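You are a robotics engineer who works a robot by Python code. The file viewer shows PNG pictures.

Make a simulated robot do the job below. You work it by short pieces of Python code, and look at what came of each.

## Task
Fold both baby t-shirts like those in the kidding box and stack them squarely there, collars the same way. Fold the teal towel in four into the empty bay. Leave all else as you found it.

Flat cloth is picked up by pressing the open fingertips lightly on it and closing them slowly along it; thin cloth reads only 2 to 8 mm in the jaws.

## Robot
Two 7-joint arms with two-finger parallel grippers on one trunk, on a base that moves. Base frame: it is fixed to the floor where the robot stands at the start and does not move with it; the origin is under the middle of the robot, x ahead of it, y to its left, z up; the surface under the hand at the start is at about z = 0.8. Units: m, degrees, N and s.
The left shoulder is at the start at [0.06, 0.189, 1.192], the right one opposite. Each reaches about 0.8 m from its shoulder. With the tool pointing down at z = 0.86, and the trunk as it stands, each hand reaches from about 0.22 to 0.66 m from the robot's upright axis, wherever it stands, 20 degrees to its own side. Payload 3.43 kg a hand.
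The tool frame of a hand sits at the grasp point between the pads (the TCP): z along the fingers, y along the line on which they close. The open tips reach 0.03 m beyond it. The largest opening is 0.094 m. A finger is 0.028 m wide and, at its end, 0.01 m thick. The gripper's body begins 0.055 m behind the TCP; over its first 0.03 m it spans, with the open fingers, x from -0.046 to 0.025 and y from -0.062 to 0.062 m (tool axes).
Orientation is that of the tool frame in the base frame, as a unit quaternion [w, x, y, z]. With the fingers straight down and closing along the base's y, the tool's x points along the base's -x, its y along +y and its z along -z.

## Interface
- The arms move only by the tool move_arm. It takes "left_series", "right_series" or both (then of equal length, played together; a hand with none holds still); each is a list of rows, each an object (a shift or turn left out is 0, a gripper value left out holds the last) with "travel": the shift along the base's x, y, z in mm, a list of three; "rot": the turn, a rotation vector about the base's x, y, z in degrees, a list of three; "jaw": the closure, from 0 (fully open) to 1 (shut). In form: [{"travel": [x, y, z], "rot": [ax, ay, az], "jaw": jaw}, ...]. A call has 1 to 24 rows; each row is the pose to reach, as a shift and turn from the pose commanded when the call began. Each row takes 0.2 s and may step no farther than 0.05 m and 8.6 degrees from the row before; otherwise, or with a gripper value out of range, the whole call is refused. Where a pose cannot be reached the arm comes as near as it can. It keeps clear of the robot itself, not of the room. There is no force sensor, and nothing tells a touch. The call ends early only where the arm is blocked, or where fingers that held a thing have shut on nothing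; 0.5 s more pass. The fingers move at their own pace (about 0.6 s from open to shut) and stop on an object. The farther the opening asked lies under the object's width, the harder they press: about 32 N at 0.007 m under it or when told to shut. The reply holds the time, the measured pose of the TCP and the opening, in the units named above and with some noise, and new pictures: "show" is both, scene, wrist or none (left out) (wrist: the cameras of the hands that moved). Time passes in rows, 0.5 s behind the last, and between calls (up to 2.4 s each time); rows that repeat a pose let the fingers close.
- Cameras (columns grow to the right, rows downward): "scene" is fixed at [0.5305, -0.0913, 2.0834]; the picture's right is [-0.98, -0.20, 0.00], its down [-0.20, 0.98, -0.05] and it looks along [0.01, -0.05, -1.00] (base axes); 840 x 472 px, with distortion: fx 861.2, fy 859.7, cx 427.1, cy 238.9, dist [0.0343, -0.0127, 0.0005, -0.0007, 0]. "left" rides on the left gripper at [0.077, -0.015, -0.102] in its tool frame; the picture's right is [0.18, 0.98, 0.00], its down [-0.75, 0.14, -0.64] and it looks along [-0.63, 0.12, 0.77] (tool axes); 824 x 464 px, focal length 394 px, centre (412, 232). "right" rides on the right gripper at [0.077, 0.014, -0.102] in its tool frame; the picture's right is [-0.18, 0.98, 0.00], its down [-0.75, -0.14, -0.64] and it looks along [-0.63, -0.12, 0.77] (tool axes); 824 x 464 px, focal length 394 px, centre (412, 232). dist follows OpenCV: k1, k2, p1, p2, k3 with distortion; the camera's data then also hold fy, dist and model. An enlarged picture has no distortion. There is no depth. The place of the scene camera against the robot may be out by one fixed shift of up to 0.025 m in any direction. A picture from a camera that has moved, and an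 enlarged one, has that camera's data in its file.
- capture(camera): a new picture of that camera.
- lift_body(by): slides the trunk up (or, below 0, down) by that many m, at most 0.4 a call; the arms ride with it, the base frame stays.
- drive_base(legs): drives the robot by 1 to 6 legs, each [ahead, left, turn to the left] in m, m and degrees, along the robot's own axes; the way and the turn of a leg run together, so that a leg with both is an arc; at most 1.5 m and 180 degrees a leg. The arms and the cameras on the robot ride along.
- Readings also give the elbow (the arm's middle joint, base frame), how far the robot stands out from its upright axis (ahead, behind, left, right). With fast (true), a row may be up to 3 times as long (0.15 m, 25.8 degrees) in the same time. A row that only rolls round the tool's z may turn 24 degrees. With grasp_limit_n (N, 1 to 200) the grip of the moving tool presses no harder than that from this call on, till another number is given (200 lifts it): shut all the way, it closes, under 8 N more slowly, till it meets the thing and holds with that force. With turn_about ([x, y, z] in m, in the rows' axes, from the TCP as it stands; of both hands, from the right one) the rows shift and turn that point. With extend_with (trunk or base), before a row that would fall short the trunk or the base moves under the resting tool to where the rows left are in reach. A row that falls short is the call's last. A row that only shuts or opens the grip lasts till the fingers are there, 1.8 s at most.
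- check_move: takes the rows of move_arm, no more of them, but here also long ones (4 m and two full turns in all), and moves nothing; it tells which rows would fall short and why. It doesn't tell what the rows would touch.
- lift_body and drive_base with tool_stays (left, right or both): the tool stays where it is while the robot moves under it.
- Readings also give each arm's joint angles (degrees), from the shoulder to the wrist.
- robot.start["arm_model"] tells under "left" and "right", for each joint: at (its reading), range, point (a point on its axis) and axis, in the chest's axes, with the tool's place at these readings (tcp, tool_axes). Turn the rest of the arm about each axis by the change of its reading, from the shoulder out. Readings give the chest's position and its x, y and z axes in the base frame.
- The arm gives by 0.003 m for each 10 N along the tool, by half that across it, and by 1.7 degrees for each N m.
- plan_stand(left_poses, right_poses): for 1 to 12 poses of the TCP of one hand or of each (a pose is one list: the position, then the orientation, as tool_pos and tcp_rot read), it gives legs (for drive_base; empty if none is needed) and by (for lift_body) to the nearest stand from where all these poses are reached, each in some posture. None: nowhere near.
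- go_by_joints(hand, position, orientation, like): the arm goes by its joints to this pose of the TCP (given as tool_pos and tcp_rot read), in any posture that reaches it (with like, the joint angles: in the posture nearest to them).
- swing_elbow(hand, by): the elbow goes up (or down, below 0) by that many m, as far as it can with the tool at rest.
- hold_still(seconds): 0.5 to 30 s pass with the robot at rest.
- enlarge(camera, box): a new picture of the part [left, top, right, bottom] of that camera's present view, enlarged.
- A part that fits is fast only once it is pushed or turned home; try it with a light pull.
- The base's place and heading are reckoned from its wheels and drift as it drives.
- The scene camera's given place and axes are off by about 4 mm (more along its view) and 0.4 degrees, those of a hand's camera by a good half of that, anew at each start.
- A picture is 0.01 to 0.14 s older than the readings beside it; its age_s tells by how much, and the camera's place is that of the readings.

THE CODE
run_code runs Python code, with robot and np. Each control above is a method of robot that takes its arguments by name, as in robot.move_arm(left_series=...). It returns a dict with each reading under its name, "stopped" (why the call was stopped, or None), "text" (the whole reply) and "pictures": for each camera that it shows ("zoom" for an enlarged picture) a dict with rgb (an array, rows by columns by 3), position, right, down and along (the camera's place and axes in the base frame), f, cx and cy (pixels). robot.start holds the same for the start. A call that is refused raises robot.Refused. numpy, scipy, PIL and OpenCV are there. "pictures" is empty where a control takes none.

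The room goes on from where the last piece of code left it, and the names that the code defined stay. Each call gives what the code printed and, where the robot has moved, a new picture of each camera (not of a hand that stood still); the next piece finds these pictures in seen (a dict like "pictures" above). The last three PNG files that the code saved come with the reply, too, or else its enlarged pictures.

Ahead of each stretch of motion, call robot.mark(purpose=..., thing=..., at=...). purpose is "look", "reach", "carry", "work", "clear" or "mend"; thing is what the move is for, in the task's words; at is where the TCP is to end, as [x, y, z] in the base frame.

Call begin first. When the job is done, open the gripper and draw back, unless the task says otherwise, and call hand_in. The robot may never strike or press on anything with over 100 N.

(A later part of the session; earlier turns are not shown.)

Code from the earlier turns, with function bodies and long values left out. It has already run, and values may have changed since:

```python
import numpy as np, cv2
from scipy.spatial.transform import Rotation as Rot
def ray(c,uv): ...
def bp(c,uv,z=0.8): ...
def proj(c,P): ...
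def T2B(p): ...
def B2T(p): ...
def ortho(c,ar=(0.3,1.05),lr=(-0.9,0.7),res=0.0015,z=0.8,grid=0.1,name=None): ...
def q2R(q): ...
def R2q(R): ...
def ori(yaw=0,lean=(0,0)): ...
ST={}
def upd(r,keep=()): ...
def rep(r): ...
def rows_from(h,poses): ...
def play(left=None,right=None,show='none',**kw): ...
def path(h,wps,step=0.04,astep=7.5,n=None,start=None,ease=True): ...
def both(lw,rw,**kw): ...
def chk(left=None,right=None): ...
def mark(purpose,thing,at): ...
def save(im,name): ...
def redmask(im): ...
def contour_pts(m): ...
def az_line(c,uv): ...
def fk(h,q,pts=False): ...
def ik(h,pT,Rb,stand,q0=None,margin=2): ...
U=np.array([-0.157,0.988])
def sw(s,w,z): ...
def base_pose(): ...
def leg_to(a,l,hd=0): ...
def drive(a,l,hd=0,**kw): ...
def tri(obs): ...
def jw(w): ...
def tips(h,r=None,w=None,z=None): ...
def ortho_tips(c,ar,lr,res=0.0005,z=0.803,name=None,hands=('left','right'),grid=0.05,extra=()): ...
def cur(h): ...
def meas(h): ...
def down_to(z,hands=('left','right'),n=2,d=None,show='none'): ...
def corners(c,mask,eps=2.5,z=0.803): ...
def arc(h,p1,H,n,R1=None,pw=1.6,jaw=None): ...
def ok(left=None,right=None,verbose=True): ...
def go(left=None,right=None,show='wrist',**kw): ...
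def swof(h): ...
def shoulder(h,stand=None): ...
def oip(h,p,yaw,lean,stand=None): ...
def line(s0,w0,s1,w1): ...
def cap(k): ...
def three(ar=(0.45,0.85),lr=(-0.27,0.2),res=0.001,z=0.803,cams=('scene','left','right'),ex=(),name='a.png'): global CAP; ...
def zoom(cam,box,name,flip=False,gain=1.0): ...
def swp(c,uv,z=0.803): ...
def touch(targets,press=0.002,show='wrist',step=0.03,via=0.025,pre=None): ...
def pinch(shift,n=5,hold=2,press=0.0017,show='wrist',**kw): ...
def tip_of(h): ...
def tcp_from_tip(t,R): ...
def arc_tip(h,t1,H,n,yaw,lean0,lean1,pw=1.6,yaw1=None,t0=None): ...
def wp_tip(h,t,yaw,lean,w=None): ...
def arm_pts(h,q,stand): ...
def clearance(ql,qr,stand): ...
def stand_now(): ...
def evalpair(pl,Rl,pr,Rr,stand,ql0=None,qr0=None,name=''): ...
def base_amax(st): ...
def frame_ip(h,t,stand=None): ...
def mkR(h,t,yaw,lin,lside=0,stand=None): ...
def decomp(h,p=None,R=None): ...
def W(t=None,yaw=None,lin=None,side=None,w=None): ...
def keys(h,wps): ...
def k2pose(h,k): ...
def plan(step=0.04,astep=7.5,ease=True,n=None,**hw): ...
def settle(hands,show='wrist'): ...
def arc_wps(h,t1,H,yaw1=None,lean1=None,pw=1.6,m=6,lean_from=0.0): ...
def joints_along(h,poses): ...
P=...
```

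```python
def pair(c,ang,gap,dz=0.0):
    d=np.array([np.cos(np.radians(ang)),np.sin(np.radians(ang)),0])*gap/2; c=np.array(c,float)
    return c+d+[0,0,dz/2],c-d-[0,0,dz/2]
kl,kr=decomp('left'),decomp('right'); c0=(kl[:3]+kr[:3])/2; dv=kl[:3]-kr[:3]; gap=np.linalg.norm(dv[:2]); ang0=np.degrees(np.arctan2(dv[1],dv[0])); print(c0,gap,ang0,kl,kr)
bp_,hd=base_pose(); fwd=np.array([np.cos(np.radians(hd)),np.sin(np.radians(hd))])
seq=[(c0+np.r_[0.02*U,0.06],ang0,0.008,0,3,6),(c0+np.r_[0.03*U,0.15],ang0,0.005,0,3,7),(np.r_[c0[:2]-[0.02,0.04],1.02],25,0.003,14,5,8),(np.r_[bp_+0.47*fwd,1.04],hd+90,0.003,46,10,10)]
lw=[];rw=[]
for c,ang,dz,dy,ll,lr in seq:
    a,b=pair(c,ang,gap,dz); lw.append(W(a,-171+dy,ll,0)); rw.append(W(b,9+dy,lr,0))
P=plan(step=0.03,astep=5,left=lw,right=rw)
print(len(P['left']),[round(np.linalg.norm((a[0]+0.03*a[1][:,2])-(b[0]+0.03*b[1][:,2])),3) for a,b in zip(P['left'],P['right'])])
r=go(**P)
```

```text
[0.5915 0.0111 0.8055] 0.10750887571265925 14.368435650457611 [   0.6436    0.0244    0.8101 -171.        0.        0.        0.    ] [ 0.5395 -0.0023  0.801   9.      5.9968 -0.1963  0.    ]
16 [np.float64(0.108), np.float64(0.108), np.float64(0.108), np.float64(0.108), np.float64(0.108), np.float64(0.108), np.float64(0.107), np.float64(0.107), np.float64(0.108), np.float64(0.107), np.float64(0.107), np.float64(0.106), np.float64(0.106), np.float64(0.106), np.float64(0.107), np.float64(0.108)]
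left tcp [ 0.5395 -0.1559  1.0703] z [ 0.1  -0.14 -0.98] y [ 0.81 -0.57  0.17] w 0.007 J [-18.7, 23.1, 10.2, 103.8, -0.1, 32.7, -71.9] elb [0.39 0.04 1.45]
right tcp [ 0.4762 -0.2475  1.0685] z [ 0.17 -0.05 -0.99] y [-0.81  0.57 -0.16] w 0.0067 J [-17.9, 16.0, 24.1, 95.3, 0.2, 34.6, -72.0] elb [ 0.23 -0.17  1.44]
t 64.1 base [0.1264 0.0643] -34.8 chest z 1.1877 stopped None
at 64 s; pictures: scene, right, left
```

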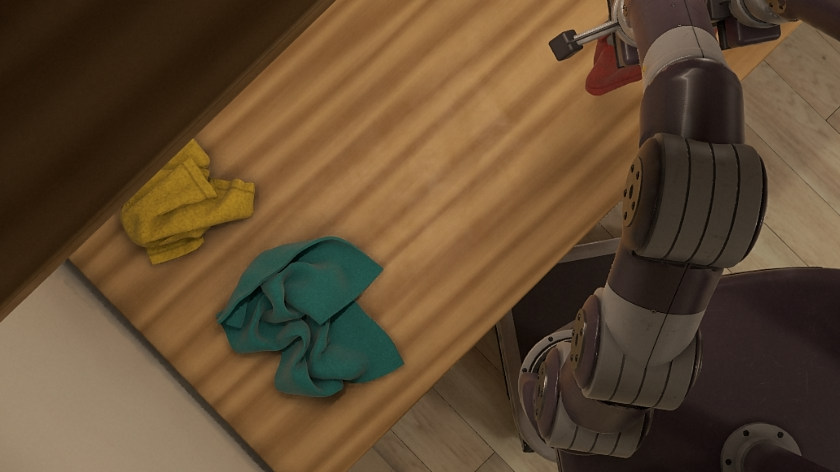

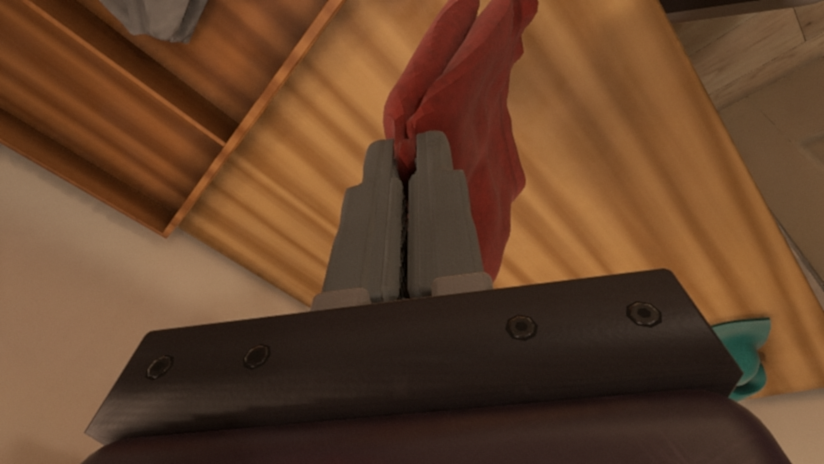

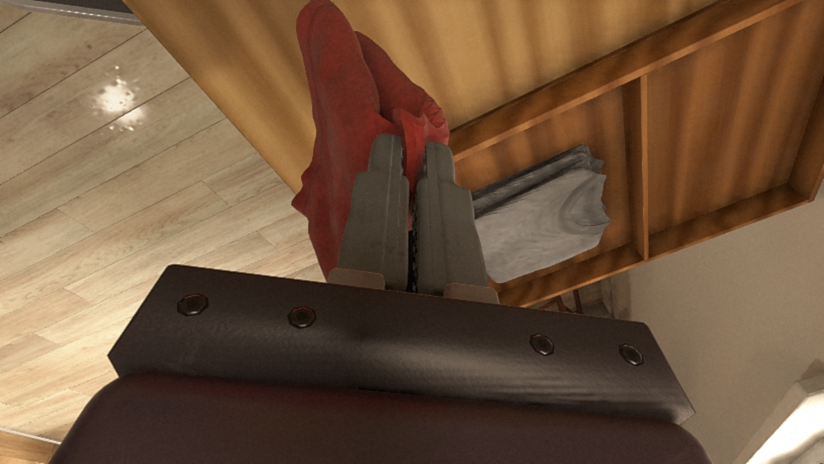

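```python
zoom('right',[330,0,590,290],'a.png',gain=1.6); zoom('left',[250,0,510,290],'b.png',gain=1.5); zoom('scene',[550,0,700,110],'c.png',gain=1.5)
CAP={k:cap(k) for k in ('scene','left','right')}
def epi(c1,uv,c2,zs=(0.86,0.88,0.9,0.92,0.94)):
    for z in zs:
        p=bp(c1,uv,z)[0]; print('  z',z,B2T(p).round(3),'->',proj(c2,p)[0].round(0))
print('left cam bottom corner'); epi(CAP['left'],(318,0),CAP['scene']); epi(CAP['left'],(318,0),CAP['right'])
print('right cam nub'); epi(CAP['right'],(525,180),CAP['scene'])
```

```text
left cam bottom corner
  z 0.86 [ 0.516 -0.134  0.86 ] -> [592.  94.]
  z 0.88 [ 0.519 -0.13   0.88 ] -> [591.  91.]
  z 0.9 [ 0.522 -0.126  0.9  ] -> [590.  88.]
  z 0.92 [ 0.525 -0.121  0.92 ] -> [589.  86.]
  z 0.94 [ 0.528 -0.117  0.94 ] -> [589.  83.]
  z 0.86 [ 0.516 -0.134  0.86 ] -> [509. 153.]
  z 0.88 [ 0.519 -0.13   0.88 ] -> [509. 171.]
  z 0.9 [ 0.522 -0.126  0.9  ] -> [510. 191.]
  z 0.92 [ 0.525 -0.121  0.92 ] -> [511. 212.]
  z 0.94 [ 0.528 -0.117  0.94 ] -> [511. 234.]
right cam nub
  z 0.86 [ 0.522 -0.101  0.86 ] -> [573. 106.]
  z 0.88 [ 0.514 -0.114  0.88 ] -> [586. 101.]
  z 0.9 [ 0.506 -0.127  0.9  ] -> [599.  95.]
  z 0.92 [ 0.498 -0.14   0.92 ] -> [613.  90.]
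  z 0.94 [ 0.491 -0.153  0.94 ] -> [627.  84.]
at 66 s; pictures: a.png, b.png, c.png
```

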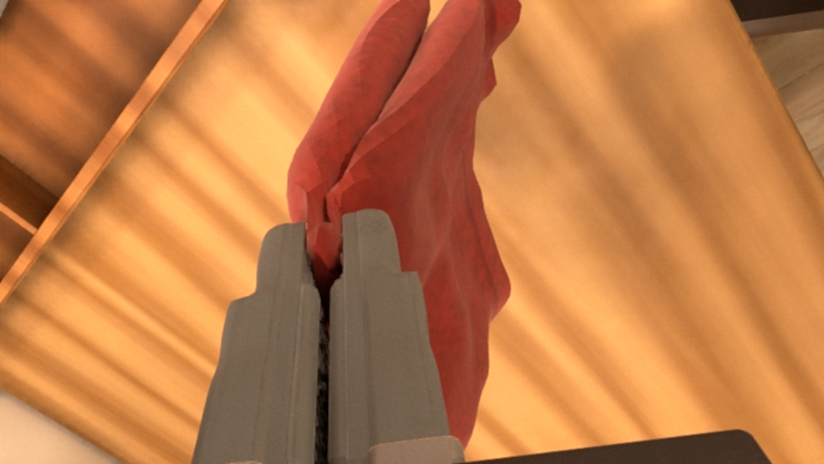

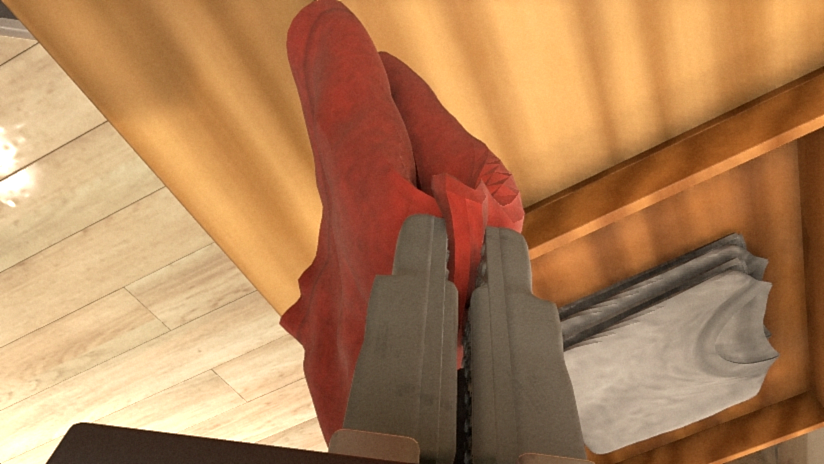

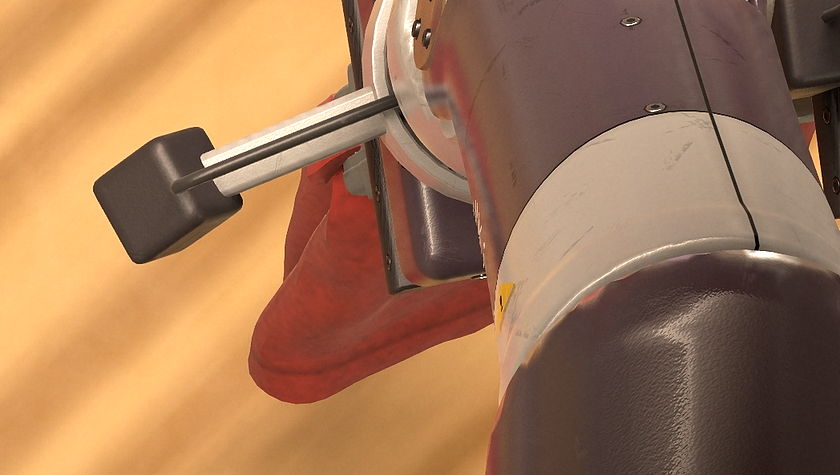

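```python
r=drive(0.105,-0.465,0)
three(ar=(0.42,0.85),lr=(-0.68,-0.25),res=0.001,z=0.84,cams=('left','right'))
```

```text
left tcp [ 0.5721 -0.4077  1.0705] z [ 0.17 -0.05 -0.98] y [0.99 0.02 0.17] w 0.007 J [-18.6, 23.0, 10.2, 103.8, -0.1, 32.7, -71.5] elb [ 0.34 -0.33  1.45]
right tcp [ 0.5747 -0.5192  1.0676] z [ 0.16  0.06 -0.99] y [-0.99 -0.01 -0.16] w 0.0067 J [-18.0, 16.1, 24.1, 95.3, 0.1, 34.6, -71.9] elb [ 0.34 -0.6   1.44]
t 68.6 base [ 0.1085 -0.4659] 1.2 chest z 1.1879 stopped None
at 69 s; pictures: scene, right, left, a.png
```

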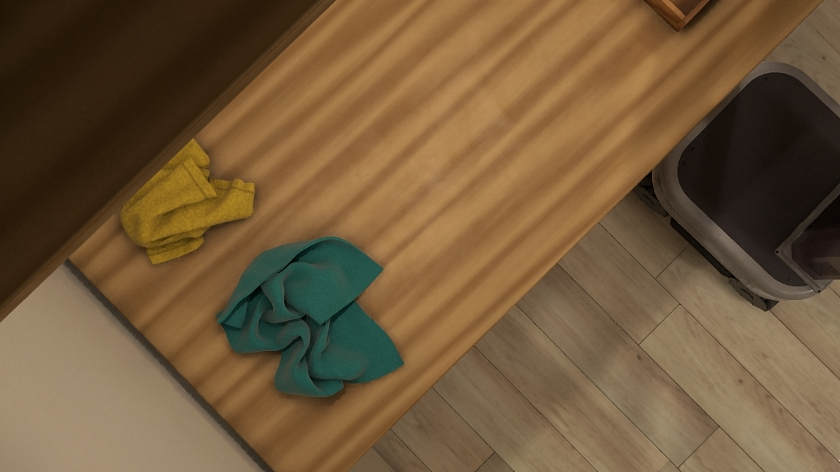

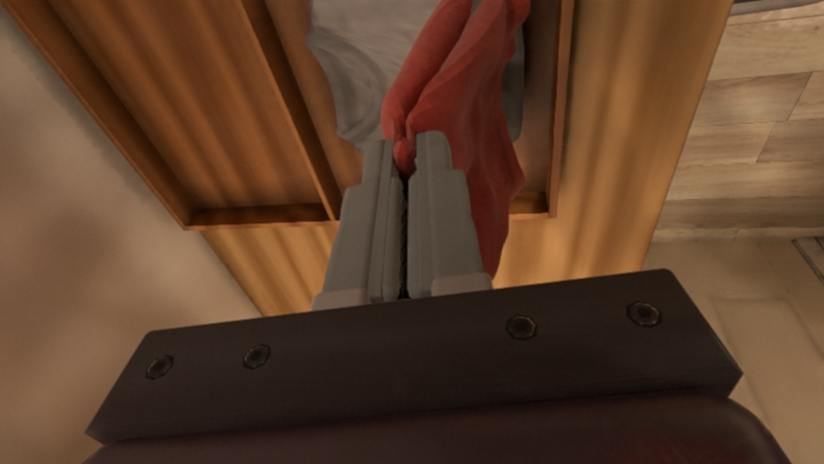

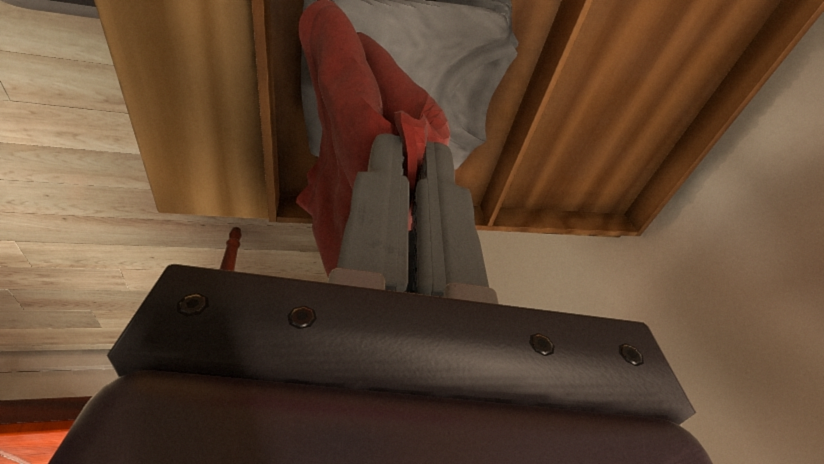

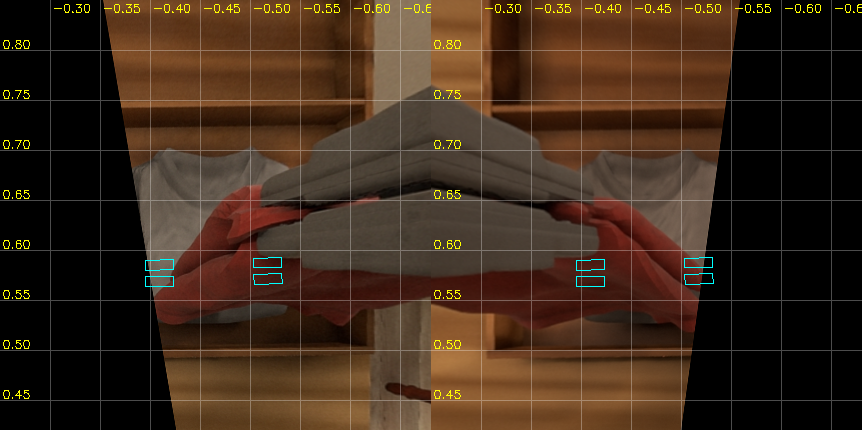

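```python
print(tri([(CAP['left'],(519,45)),(CAP['right'],(338,137))]),tri([(CAP['left'],(487,141)),(CAP['right'],(307,41))]))
def lay_wps(seq,lc,gap,yawL=-90,yawR=90,ang=90):
    lw=[];rw=[]
    for a_,z,dz,ln,sd in seq:
        a,b=pair([a_,lc,z],ang,gap,dz); lw.append(W(a,yawL,ln,sd)); rw.append(W(b,yawR,ln,-sd))
    return dict(left=lw,right=rw)
seq=[(0.70,1.04,0.004,22,0),(0.785,1.025,0.004,32,0),(0.765,0.99,0.004,32,0),(0.70,0.968,0.004,30,0),(0.645,0.955,0.005,30,0)]
P=plan(step=0.025,astep=5,**lay_wps(seq,-0.458,0.108))
print(len(P['left']),ok(**P))
QL=joints_along('left',P['left']);QR=joints_along('right',P['right'])
for i in range(0,len(QL),3): print(QL[i].round(0),QR[i].round(0),clearance(QL[i],QR[i],stand_now()))
```

```text
(array([ 0.7046, -0.4138,  0.8329]), np.float64(0.0008515317268899003)) (array([ 0.7047, -0.5054,  0.8352]), np.float64(0.0032293592877169))
15 True
[-18.  26.   9. 100.  -0.  33. -72.] [-17.  19.  24.  92.   1.  34. -73.] (np.float64(0.029), 5, 5)
[-16.  33.   8.  91.  -0.  31. -75.] [-15.  26.  21.  83.   0.  31. -74.] (np.float64(0.033), 5, 5)
[-13.  46.   5.  76.   0.  25. -78.] [-12.  39.  18.  69.   0.  25. -77.] (np.float64(0.037), 5, 5)
[-13.  47.   9.  79.   0.  13. -78.] [-12.  41.  23.  71.   0.  13. -76.] (np.float64(0.039), 5, 5)
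[-15.  38.  16.  95.   1.   2. -77.] [-14.  30.  31.  86.   0.   3. -75.] (np.float64(0.041), 5, 5)
at 72 s; pictures: scene
```

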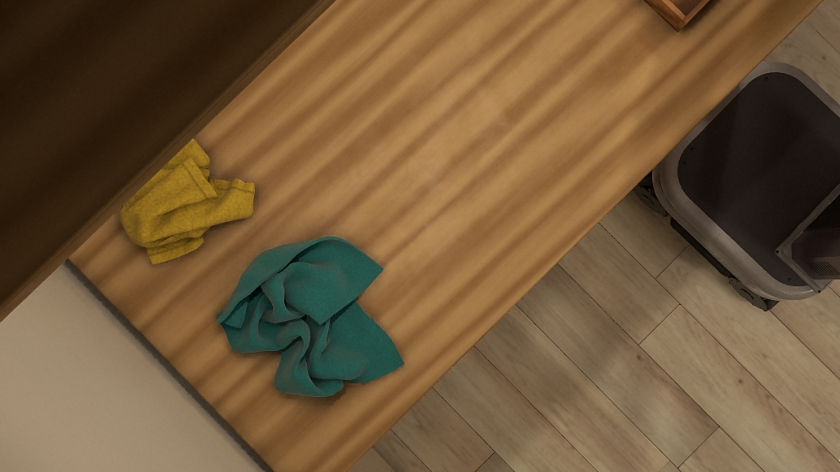

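```python
seq=[(0.70,1.04,0.004,22,0),(0.785,1.025,0.004,32,0),(0.765,0.99,0.004,34,0),(0.70,0.968,0.004,36,0),(0.64,0.952,0.005,38,0)]
P=plan(step=0.025,astep=5,**lay_wps(seq,-0.459,0.108))
r=go(**P)
```

```text
left tcp [ 0.6203 -0.3986  0.9789] z [ 0.59 -0.16 -0.79] y [0.8  0.06 0.59] w 0.007 J [-16.1, -5.2, 88.4, 58.2, -2.4, 0.6, -72.5] elb [ 0.31 -0.31  1.33]
right tcp [ 0.6207 -0.5162  0.9743] z [ 0.59  0.17 -0.79] y [-0.81  0.05 -0.59] w 0.0067 J [-16.4, 10.6, 60.2, 82.8, 2.6, -11.5, -75.6] elb [ 0.35 -0.6   1.36]
t 79.9 base [ 0.108 -0.465] 1.1 chest z 1.1879 stopped None
at 80 s; pictures: scene, right, left
```

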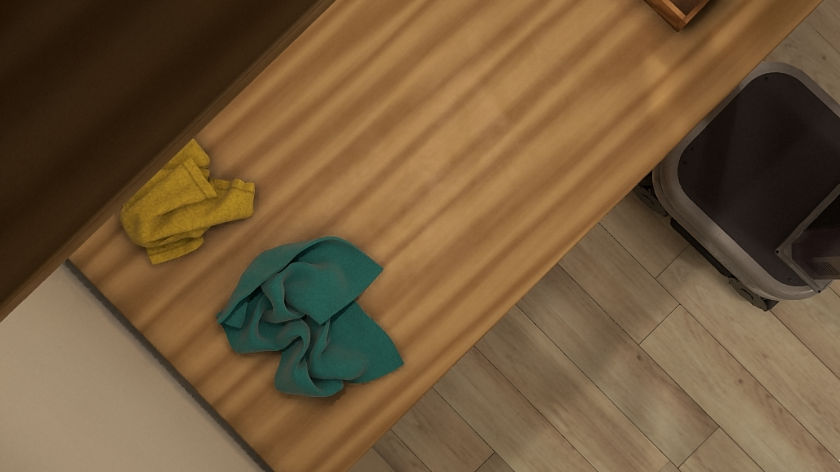

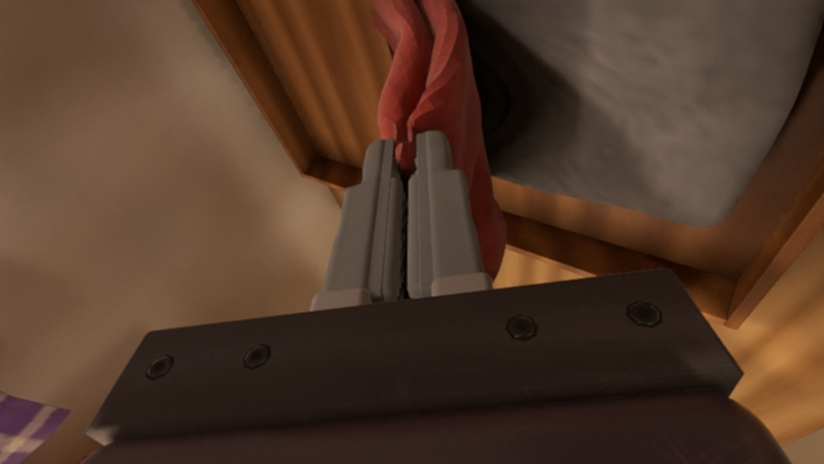

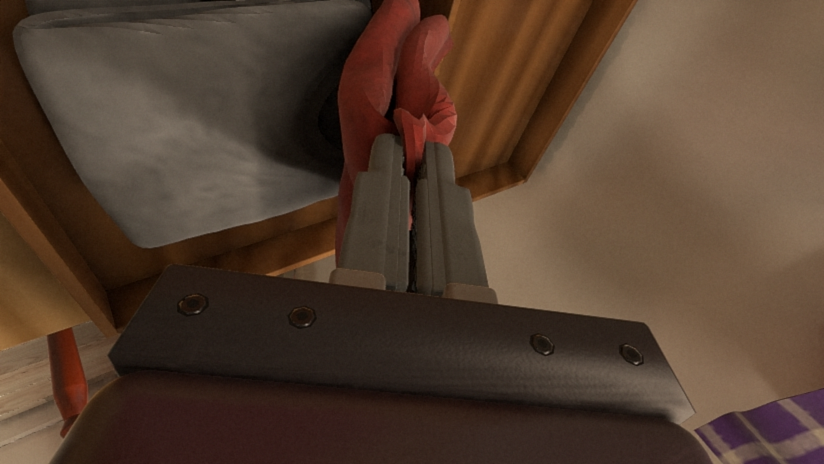

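```python
zoom('right',[300,0,560,290],'a.png',gain=1.7); zoom('left',[270,0,530,290],'b.png',gain=1.5)
CAP={k:cap(k) for k in ('left','right')}
print(B2T(bp(CAP['left'],[(15,28),(143,247)],0.835)),B2T(bp(CAP['right'],[(712,227)],0.835)))
print(tri([(CAP['left'],(15,35)),(CAP['right'],(712,227))]))
for z in (0.84,0.85,0.86,0.88): print(z,B2T(bp(CAP['left'],[(440,17),(402,0)],z))[:,:2].round(3).tolist(),B2T(bp(CAP['right'],[(373,20)],z))[:,:2].round(3).tolist())
seq=[(0.60,0.925,0.006,41,0),(0.573,0.89,0.007,44,0),(0.562,0.866,0.007,45,0)]
P=plan(step=0.016,astep=5,**lay_wps(seq,-0.459,0.108)); print(len(P['left']),ok(**P))
```

```text
[[ 0.533  -0.4043  0.835 ]
 [ 0.5423 -0.5466  0.835 ]] [[ 0.5298 -0.3958  0.835 ]]
(array([ 0.5317, -0.4035,  0.8421]), np.float64(0.0010252405134045307))
0.84 [[0.741, -0.402], [0.708, -0.392]] [[0.745, -0.509]]
0.85 [[0.731, -0.398], [0.7, -0.388]] [[0.735, -0.514]]
0.86 [[0.722, -0.393], [0.692, -0.384]] [[0.725, -0.52]]
0.88 [[0.703, -0.383], [0.676, -0.375]] [[0.705, -0.53]]
8 True
at 80 s; pictures: scene, a.png, b.png
```

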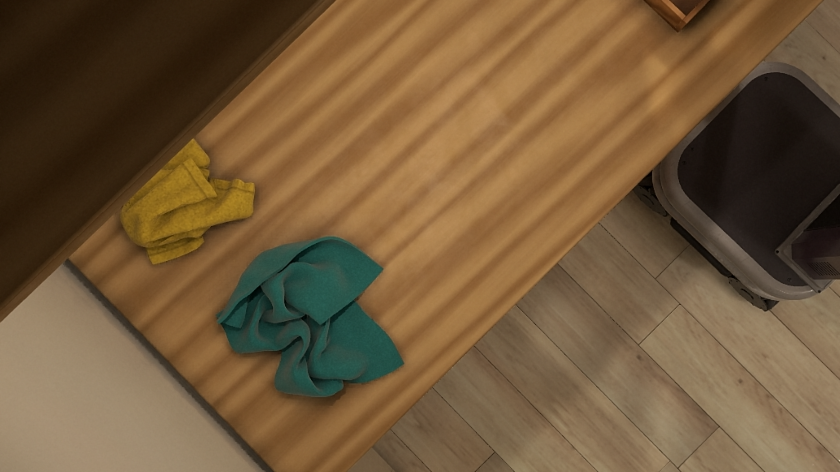

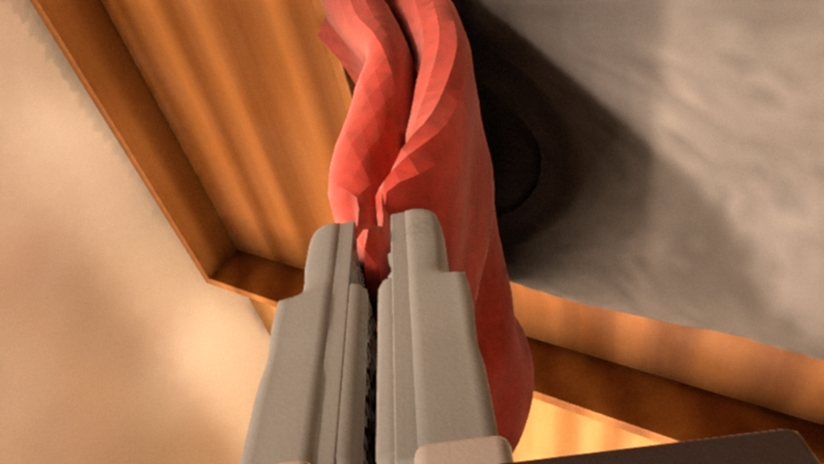

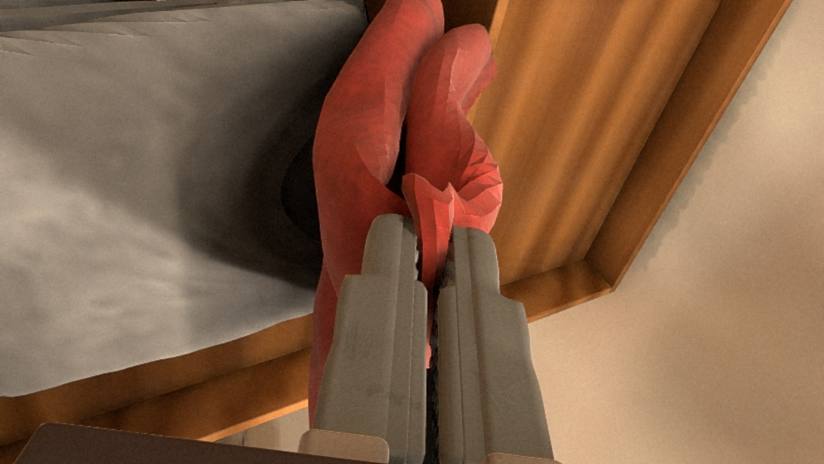

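```python
P=plan(step=0.014,astep=5,**lay_wps(seq,-0.465,0.108))
r=go(**P)
three(ar=(0.45,0.8),lr=(-0.65,-0.28),res=0.0008,z=0.855,cams=('left','right'))
```

```text
left tcp [ 0.5403 -0.4024  0.8916] z [ 0.67 -0.23 -0.71] y [0.74 0.09 0.67] w 0.007 J [-19.5, 0.8, 96.0, 70.3, -0.4, -32.0, -71.0] elb [ 0.31 -0.33  1.29]
right tcp [ 0.5397 -0.5238  0.8851] z [ 0.67  0.23 -0.71] y [-0.74  0.09 -0.67] w 0.0067 J [-19.0, 15.2, 77.3, 85.2, 1.1, -42.6, -71.1] elb [ 0.36 -0.59  1.3 ]
t 82.2 base [ 0.108 -0.465] 1.1 chest z 1.1879 stopped None
at 83 s; pictures: scene, right, left, a.png
```

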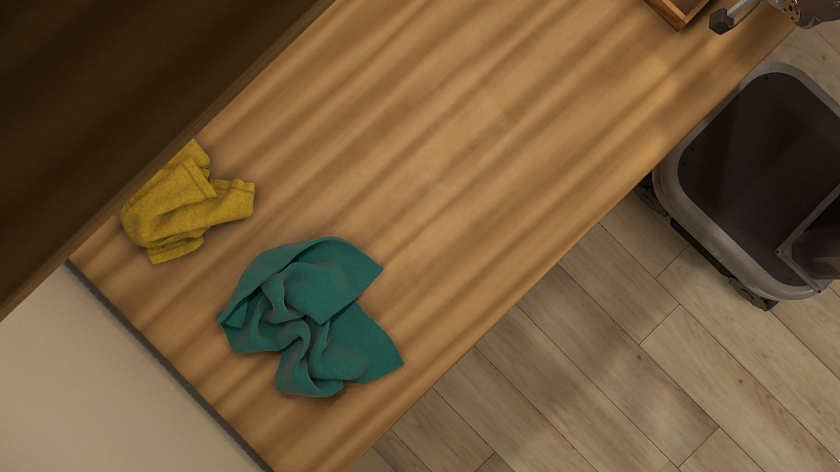

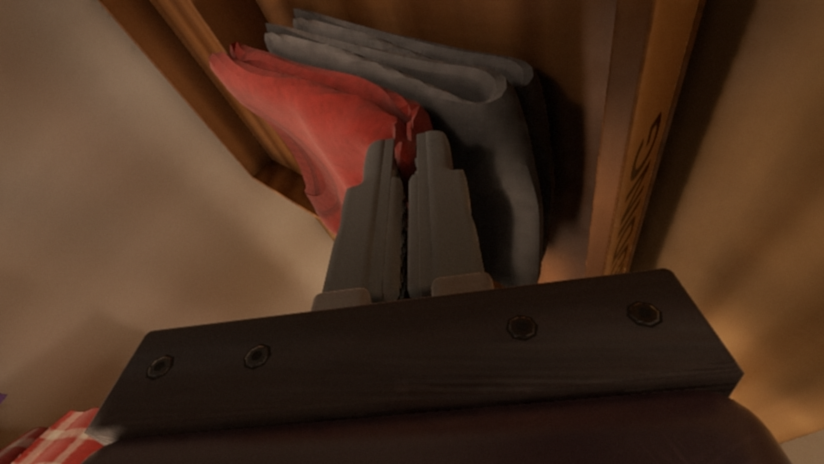

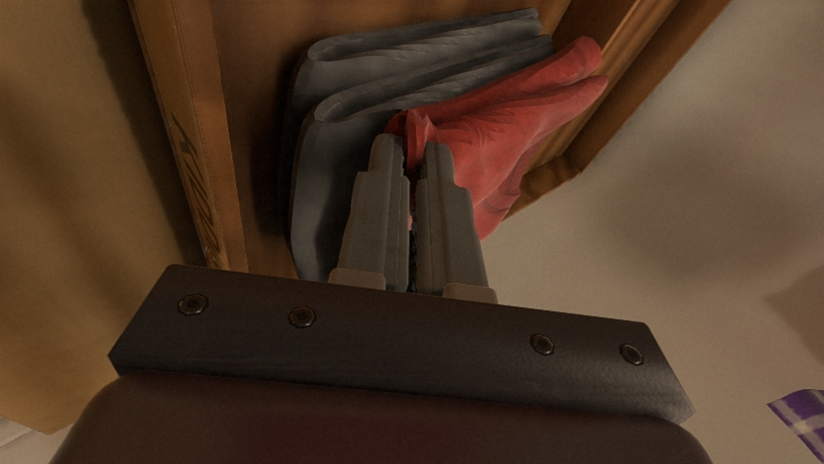

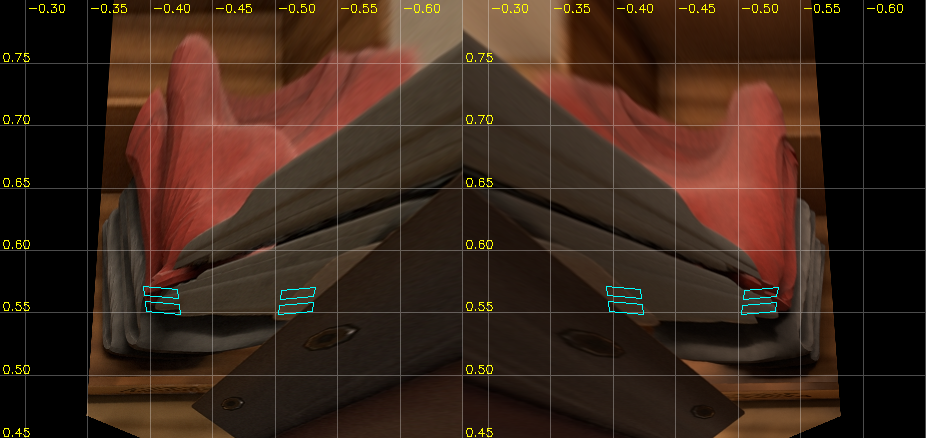

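```python
def bpl(c,uv,l):
    d=B2T(ray(c,uv)); o=B2T(c['position']); return o+((l-o[1])/d[:,1])[:,None]*d
for l in (-0.385,-0.395,-0.405): print('L',l,bpl(CAP['left'],[(551,40),(590,37),(606,78),(315,110),(410,112)],l)[:,[0,2]].round(3).tolist())
for l in (-0.525,-0.535,-0.545): print('R',l,bpl(CAP['right'],[(265,37),(235,44),(210,60),(505,85),(415,105)],l)[:,[0,2]].round(3).tolist())
zoom('right',[190,0,570,290],'a.png',gain=1.8); zoom('left',[270,0,650,290],'b.png',gain=1.6)
```

```text
L -0.385 [[0.664, 0.848], [0.696, 0.852], [0.668, 0.881], [0.525, 0.855], [0.554, 0.866]]
L -0.395 [[0.689, 0.836], [0.726, 0.841], [0.693, 0.874], [0.533, 0.844], [0.565, 0.857]]
L -0.405 [[0.714, 0.825], [0.755, 0.831], [0.719, 0.867], [0.54, 0.834], [0.576, 0.848]]
R -0.525 [[0.712, 0.822], [0.731, 0.834], [0.734, 0.852], [0.546, 0.818], [0.574, 0.841]]
R -0.535 [[0.686, 0.833], [0.703, 0.844], [0.706, 0.86], [0.538, 0.83], [0.563, 0.85]]
R -0.545 [[0.661, 0.845], [0.676, 0.854], [0.678, 0.868], [0.529, 0.842], [0.552, 0.859]]
at 83 s; pictures: a.png, b.png
```

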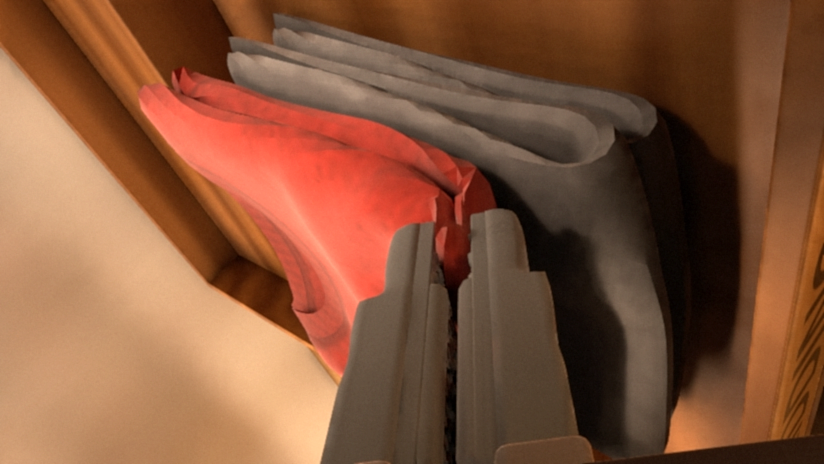

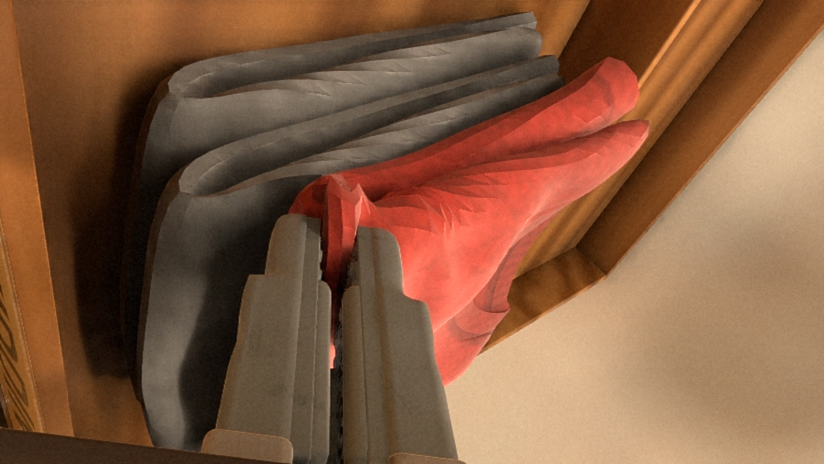

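```python
r=go(**plan(step=0.008,**lay_wps([(0.546,0.863,0.007,45,0)],-0.466,0.108)),show='none')
mark('clear','folded red baby t-shirt',[0.45,-0.466,1.05])
def lay_wps2(seq,lc):
    lw=[];rw=[]
    for a_,z,dz,ln,gap,w in seq:
        a,b=pair([a_,lc,z],90,gap,dz); lw.append(W(a,None,ln,0,w)); rw.append(W(b,None,ln,0,w))
    return dict(left=lw,right=rw)
P=plan(step=0.02,**lay_wps2([(0.545,0.866,0.007,45,0.108,0.024),(0.515,0.878,0.007,45,0.118,0.028),(0.49,0.92,0.007,42,0.14,0.03),(0.50,0.98,0.007,34,0.17,0.03)],-0.466))
for h in P: P[h].insert(0,(ST[h]['p'],ST[h]['R'],jw(0.018)))
r=go(**P)
three(ar=(0.45,0.8),lr=(-0.65,-0.28),res=0.0008,z=0.855,cams=('left','right'))
```

```text
left tcp [ 0.5243 -0.4029  0.8891] z [ 0.67 -0.24 -0.7 ] y [0.74 0.1  0.67] w 0.007 J [-20.3, 1.3, 96.0, 73.5, -0.5, -36.2, -70.1] elb [ 0.31 -0.33  1.29]
right tcp [ 0.5238 -0.5241  0.8821] z [ 0.67  0.23 -0.71] y [-0.74  0.09 -0.67] w 0.0067 J [-20.1, 15.0, 79.2, 86.3, 1.9, -45.6, -70.9] elb [ 0.36 -0.58  1.3 ]
t 83.6 base [ 0.108 -0.465] 1.1 chest z 1.1909 stopped None
left tcp [ 0.4838 -0.3739  1.0084] z [ 0.53 -0.17 -0.83] y [0.84 0.05 0.53] w 0.0289 J [-17.6, -18.7, 67.3, 111.2, -3.1, -14.0, -70.6] elb [ 0.25 -0.3   1.42]
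right tcp [ 0.484  -0.5524  1.0013] z [ 0.54  0.17 -0.83] y [-0.84  0.05 -0.54] w 0.0307 J [-17.6, -11.3, 60.2, 116.8, 2.5, -20.1, -73.9] elb [ 0.28 -0.62  1.42]
t 87.1 base [ 0.108 -0.465] 1.1 chest z 1.1909 stopped None
at 87 s; pictures: scene, right, left, a.png
```

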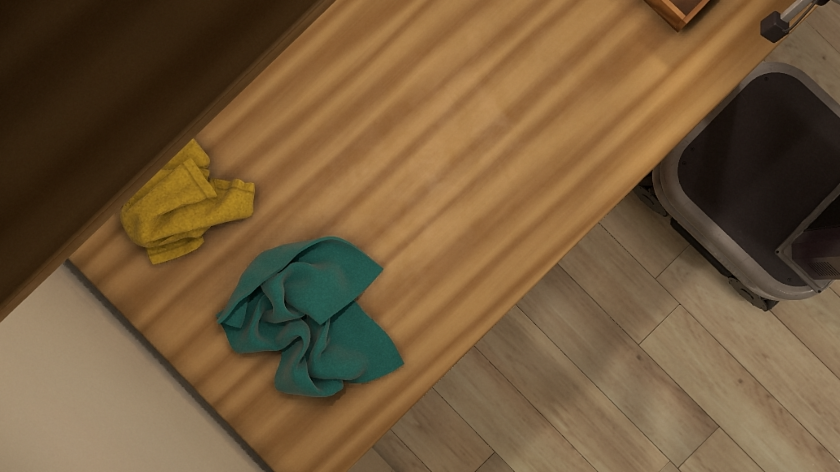

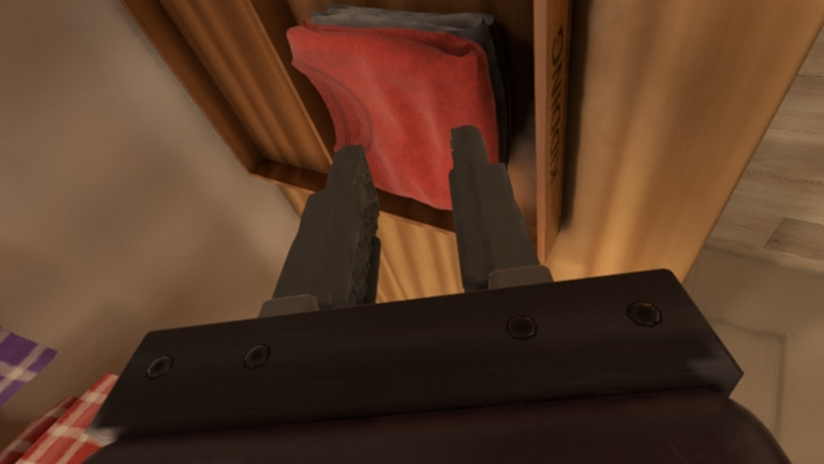

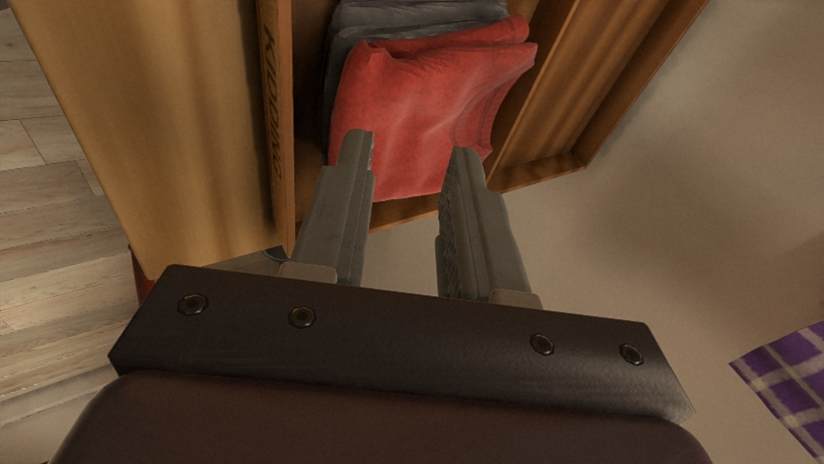

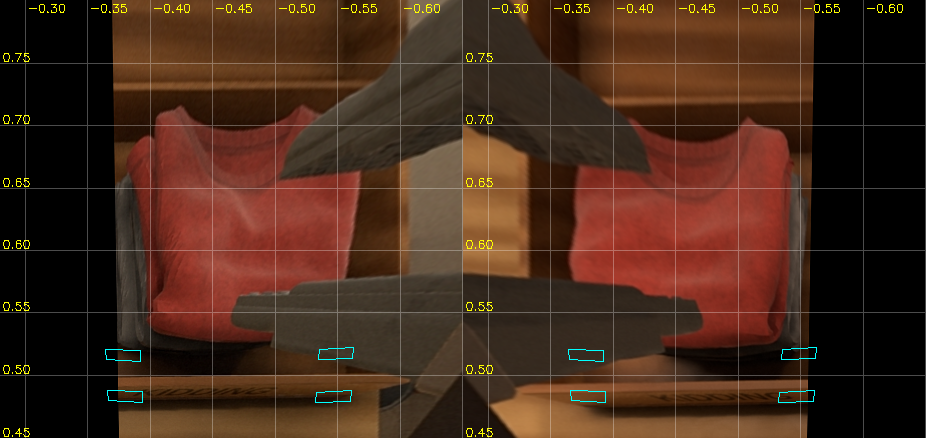

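```python
print('collar L',tri([(CAP['left'],(533,66)),(CAP['right'],(335,152))]),'collar R',tri([(CAP['left'],(492,150)),(CAP['right'],(292,64))]))
print('fold L',tri([(CAP['left'],(362,44)),(CAP['right'],(455,209))]))
RED={k:CAP[k] for k in CAP}
zoom('scene',[110,125,270,275],'a.png',gain=1.3)
ZT1=zoom('scene',[205,225,415,405],'b.png',gain=1.4)
zoom('left',[300,0,560,210],'c.png',gain=1.4)
```

```text
collar L (array([ 0.6986, -0.4182,  0.8637]), np.float64(0.0033900971456022246)) collar R (array([ 0.7013, -0.5107,  0.8619]), np.float64(0.0029984105613624127))
fold L (array([ 0.5483, -0.3957,  0.8691]), np.float64(0.010935763463705783))
at 87 s; pictures: a.png, b.png, c.png
```

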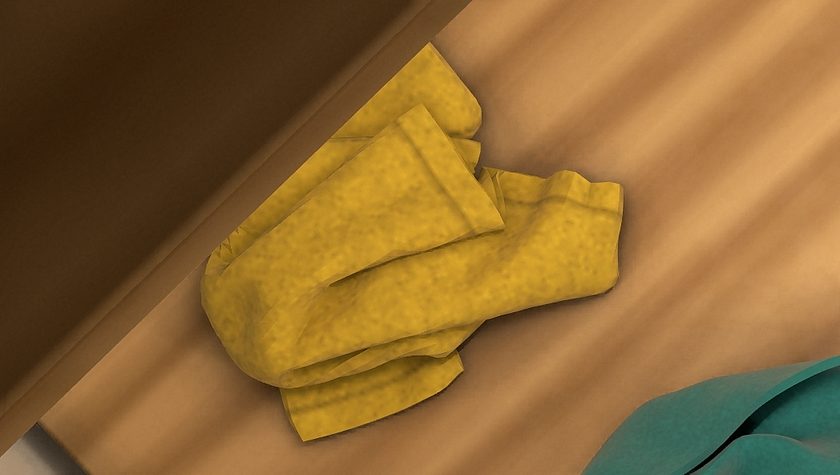

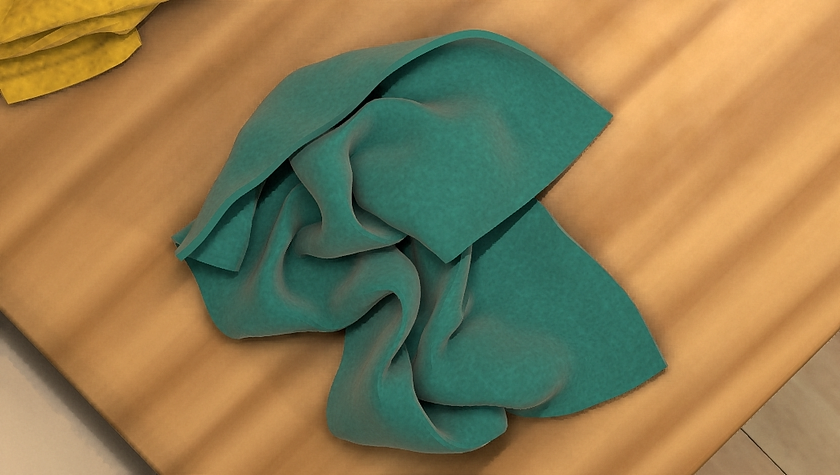

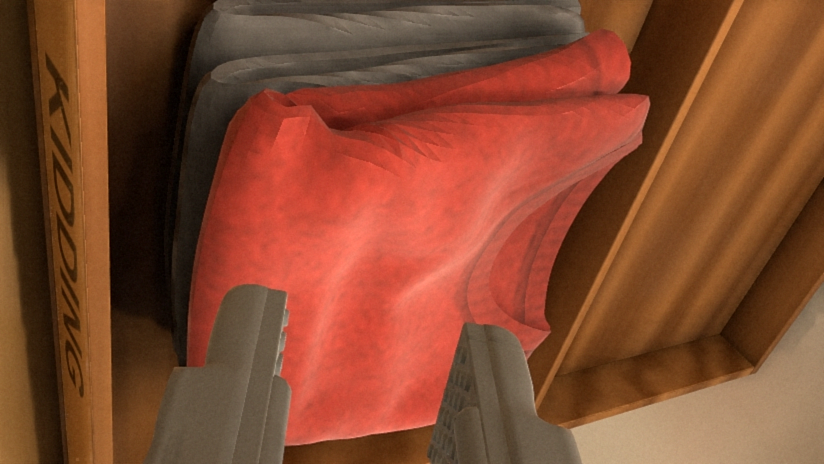

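```python
def drive_via(pts):
    p,h0=base_pose(); legs=[]
    for a_,l_,hd in pts:
        d=np.array([a_-p[0],l_-p[1],0]); th=np.radians(hd-h0)
        d=Rot.from_rotvec([0,0,-np.radians(h0)-th/2]).apply(d)/(np.sinc(th/2/np.pi)); legs.append([float(d[0]),float(d[1]),float(hd-h0)]); p=np.array([a_,l_]);h0=hd
    r=robot.drive_base(legs=legs); upd(r); rep(r); return r
mark('reach','yellow baby t-shirt',[0.74,0.38,0.94])
r=drive_via([(0.11,-0.28,0),(0.19,0.19,0)])
P=plan(left=[W([0.745,0.39,0.915],0,14,0,0.094)],right=[W([0.47,-0.06,0.95],45,25,0,0.04)])
r=go(**P)
```

```text
left tcp [0.5655 0.2654 1.0087] z [ 0.53 -0.18 -0.83] y [0.84 0.04 0.53] w 0.0289 J [-17.7, -18.8, 67.4, 111.3, -2.9, -14.1, -70.7] elb [0.34 0.34 1.42]
right tcp [0.564  0.0867 1.0019] z [ 0.54  0.16 -0.83] y [-0.84  0.06 -0.53] w 0.0307 J [-17.7, -11.2, 59.9, 116.8, 2.9, -19.4, -74.2] elb [0.36 0.02 1.43]
t 91.2 base [0.1933 0.1794] 0.5 chest z 1.1908 stopped None
left tcp [0.7376 0.3913 0.9447] z [ 0.24  0.01 -0.97] y [0.   1.   0.01] w 0.094 J [2.4, 51.0, 2.4, 96.3, 0.3, 16.3, -3.2] elb [0.52 0.38 1.36]
right tcp [ 0.4575 -0.0552  0.9773] z [ 0.41 -0.1  -0.91] y [-0.63  0.68 -0.36] w 0.0396 J [12.2, -8.1, 54.0, 139.9, 1.4, -30.5, -58.3] elb [ 0.37 -0.03  1.44]
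t 95.2 base [0.1934 0.1795] 0.5 chest z 1.1933 stopped None
at 95 s; pictures: scene, right, left
```

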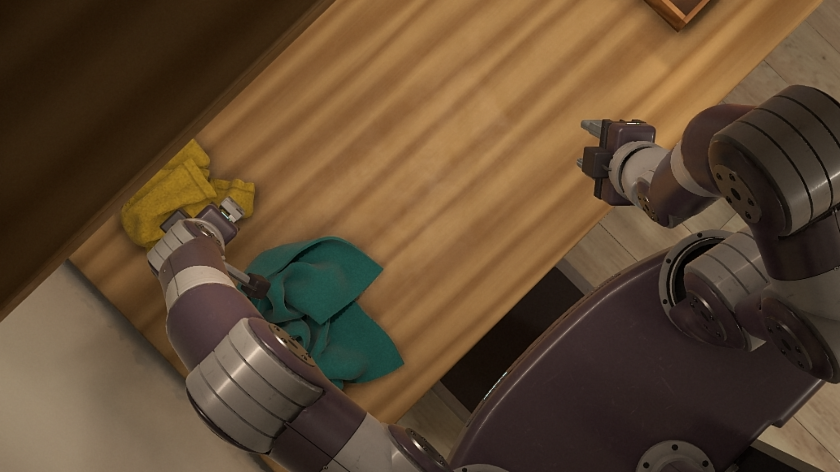

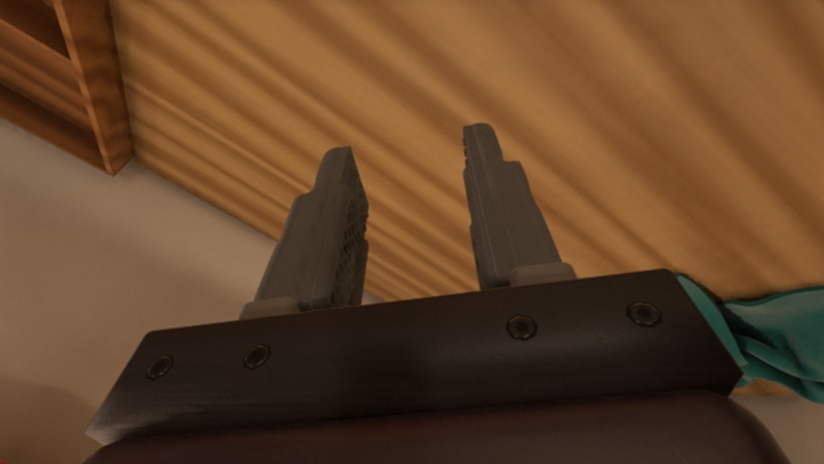

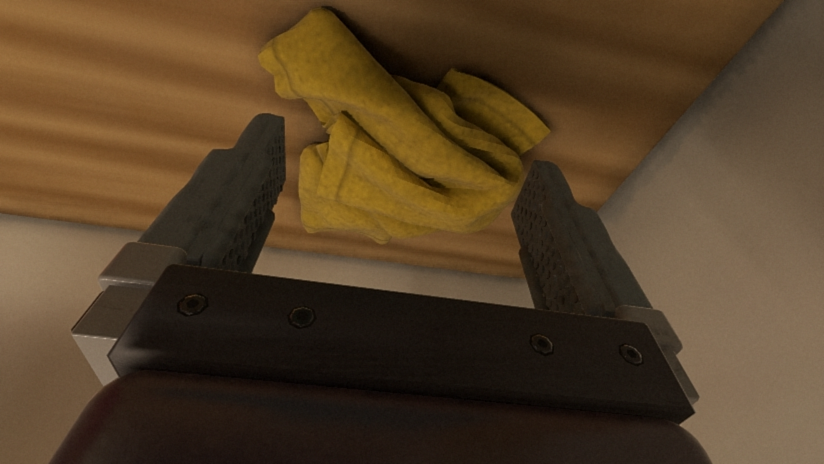

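```python
ZY=zoom('left',[245,0,565,255],'a.png',gain=1.9,flip=True)
ZY1=zoom('left',[250,0,420,130],'b.png',gain=2.0,flip=True)
ZY2=zoom('left',[285,100,455,250],'c.png',gain=2.0,flip=True)
CY=cap('left')
```

```text
at 95 s; pictures: a.png, b.png, c.png
```

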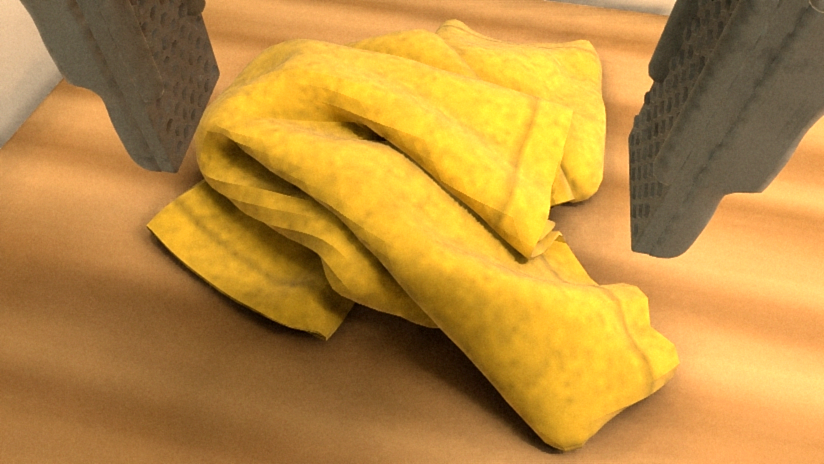

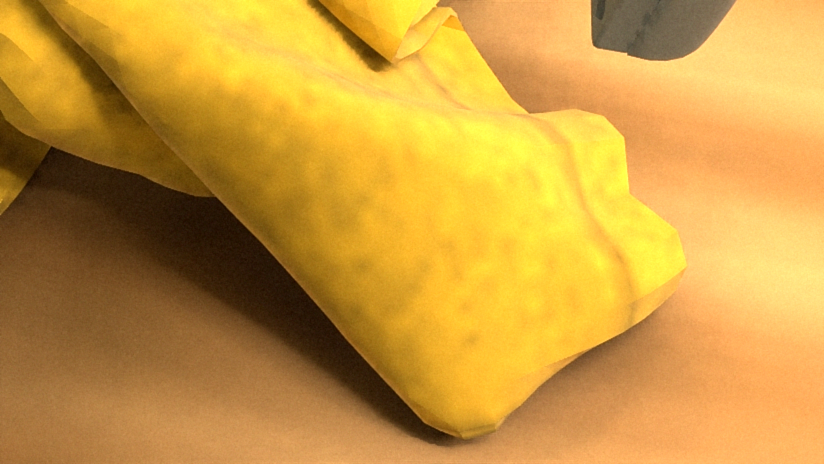

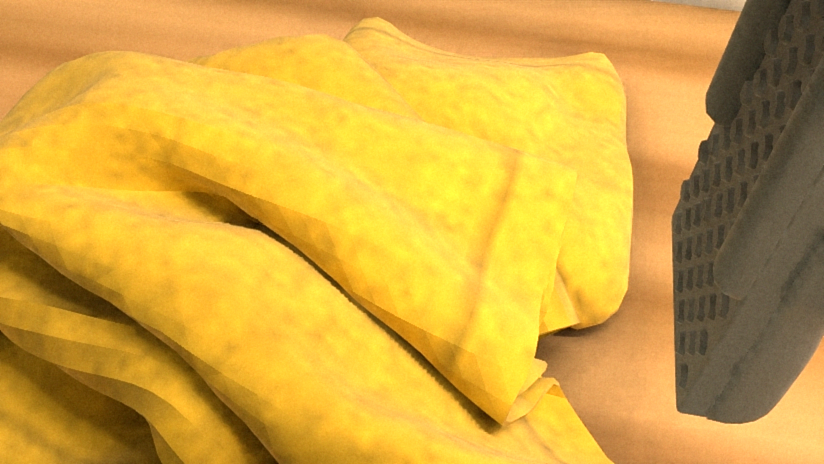

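```python
ZS=zoom('scene',[140,130,260,205],'a.png',gain=1.4)
def fl(c,uv): 
    H,Wd=c['rgb'].shape[:2]; return (Wd-1-uv[0],H-1-uv[1])
for n,uv in dict(corner=(577,172),flapnear=(503,422),lowfold=(610,322),collarR=(603,55),collarL=(372,18)).items():
    print(n)
    for z in (0.80,0.815,0.83,0.845,0.86):
        p=bp(ZY2,fl(ZY2,uv),z)[0]; print('   ',B2T(p).round(3),proj(ZS,p)[0].round(0))
```

```text
corner
    [0.907 0.333 0.8  ] [289.  19.]
    [0.889 0.336 0.815] [314.  71.]
    [0.871 0.338 0.83 ] [341. 124.]
    [0.853 0.341 0.845] [367. 178.]
    [0.835 0.344 0.86 ] [395. 234.]
flapnear
    [0.817 0.35  0.8  ] [496. 339.]
    [0.805 0.352 0.815] [510. 374.]
    [0.793 0.354 0.83 ] [525. 409.]
    [0.781 0.355 0.845] [539. 444.]
    [0.769 0.357 0.86 ] [554. 481.]
lowfold
    [0.852 0.326 0.8  ] [469. 161.]
    [0.838 0.329 0.815] [485. 205.]
    [0.824 0.332 0.83 ] [501. 250.]
    [0.809 0.336 0.845] [517. 297.]
    [0.795 0.339 0.86 ] [534. 344.]
collarR
    [0.966 0.324 0.8  ] [ 145. -183.]
    [0.944 0.327 0.815] [ 178. -121.]
    [0.922 0.331 0.83 ] [213. -56.]
    [0.9   0.334 0.845] [248.  10.]
    [0.878 0.338 0.86 ] [284.  78.]
collarL
    [0.97  0.398 0.8  ] [-94.  22.]
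    [0.947 0.397 0.815] [-48.  74.]
    [0.925 0.395 0.83 ] [  0. 127.]
    [0.903 0.394 0.845] [ 49. 181.]
    [0.881 0.392 0.86 ] [ 99. 237.]
at 95 s; pictures: a.png
```

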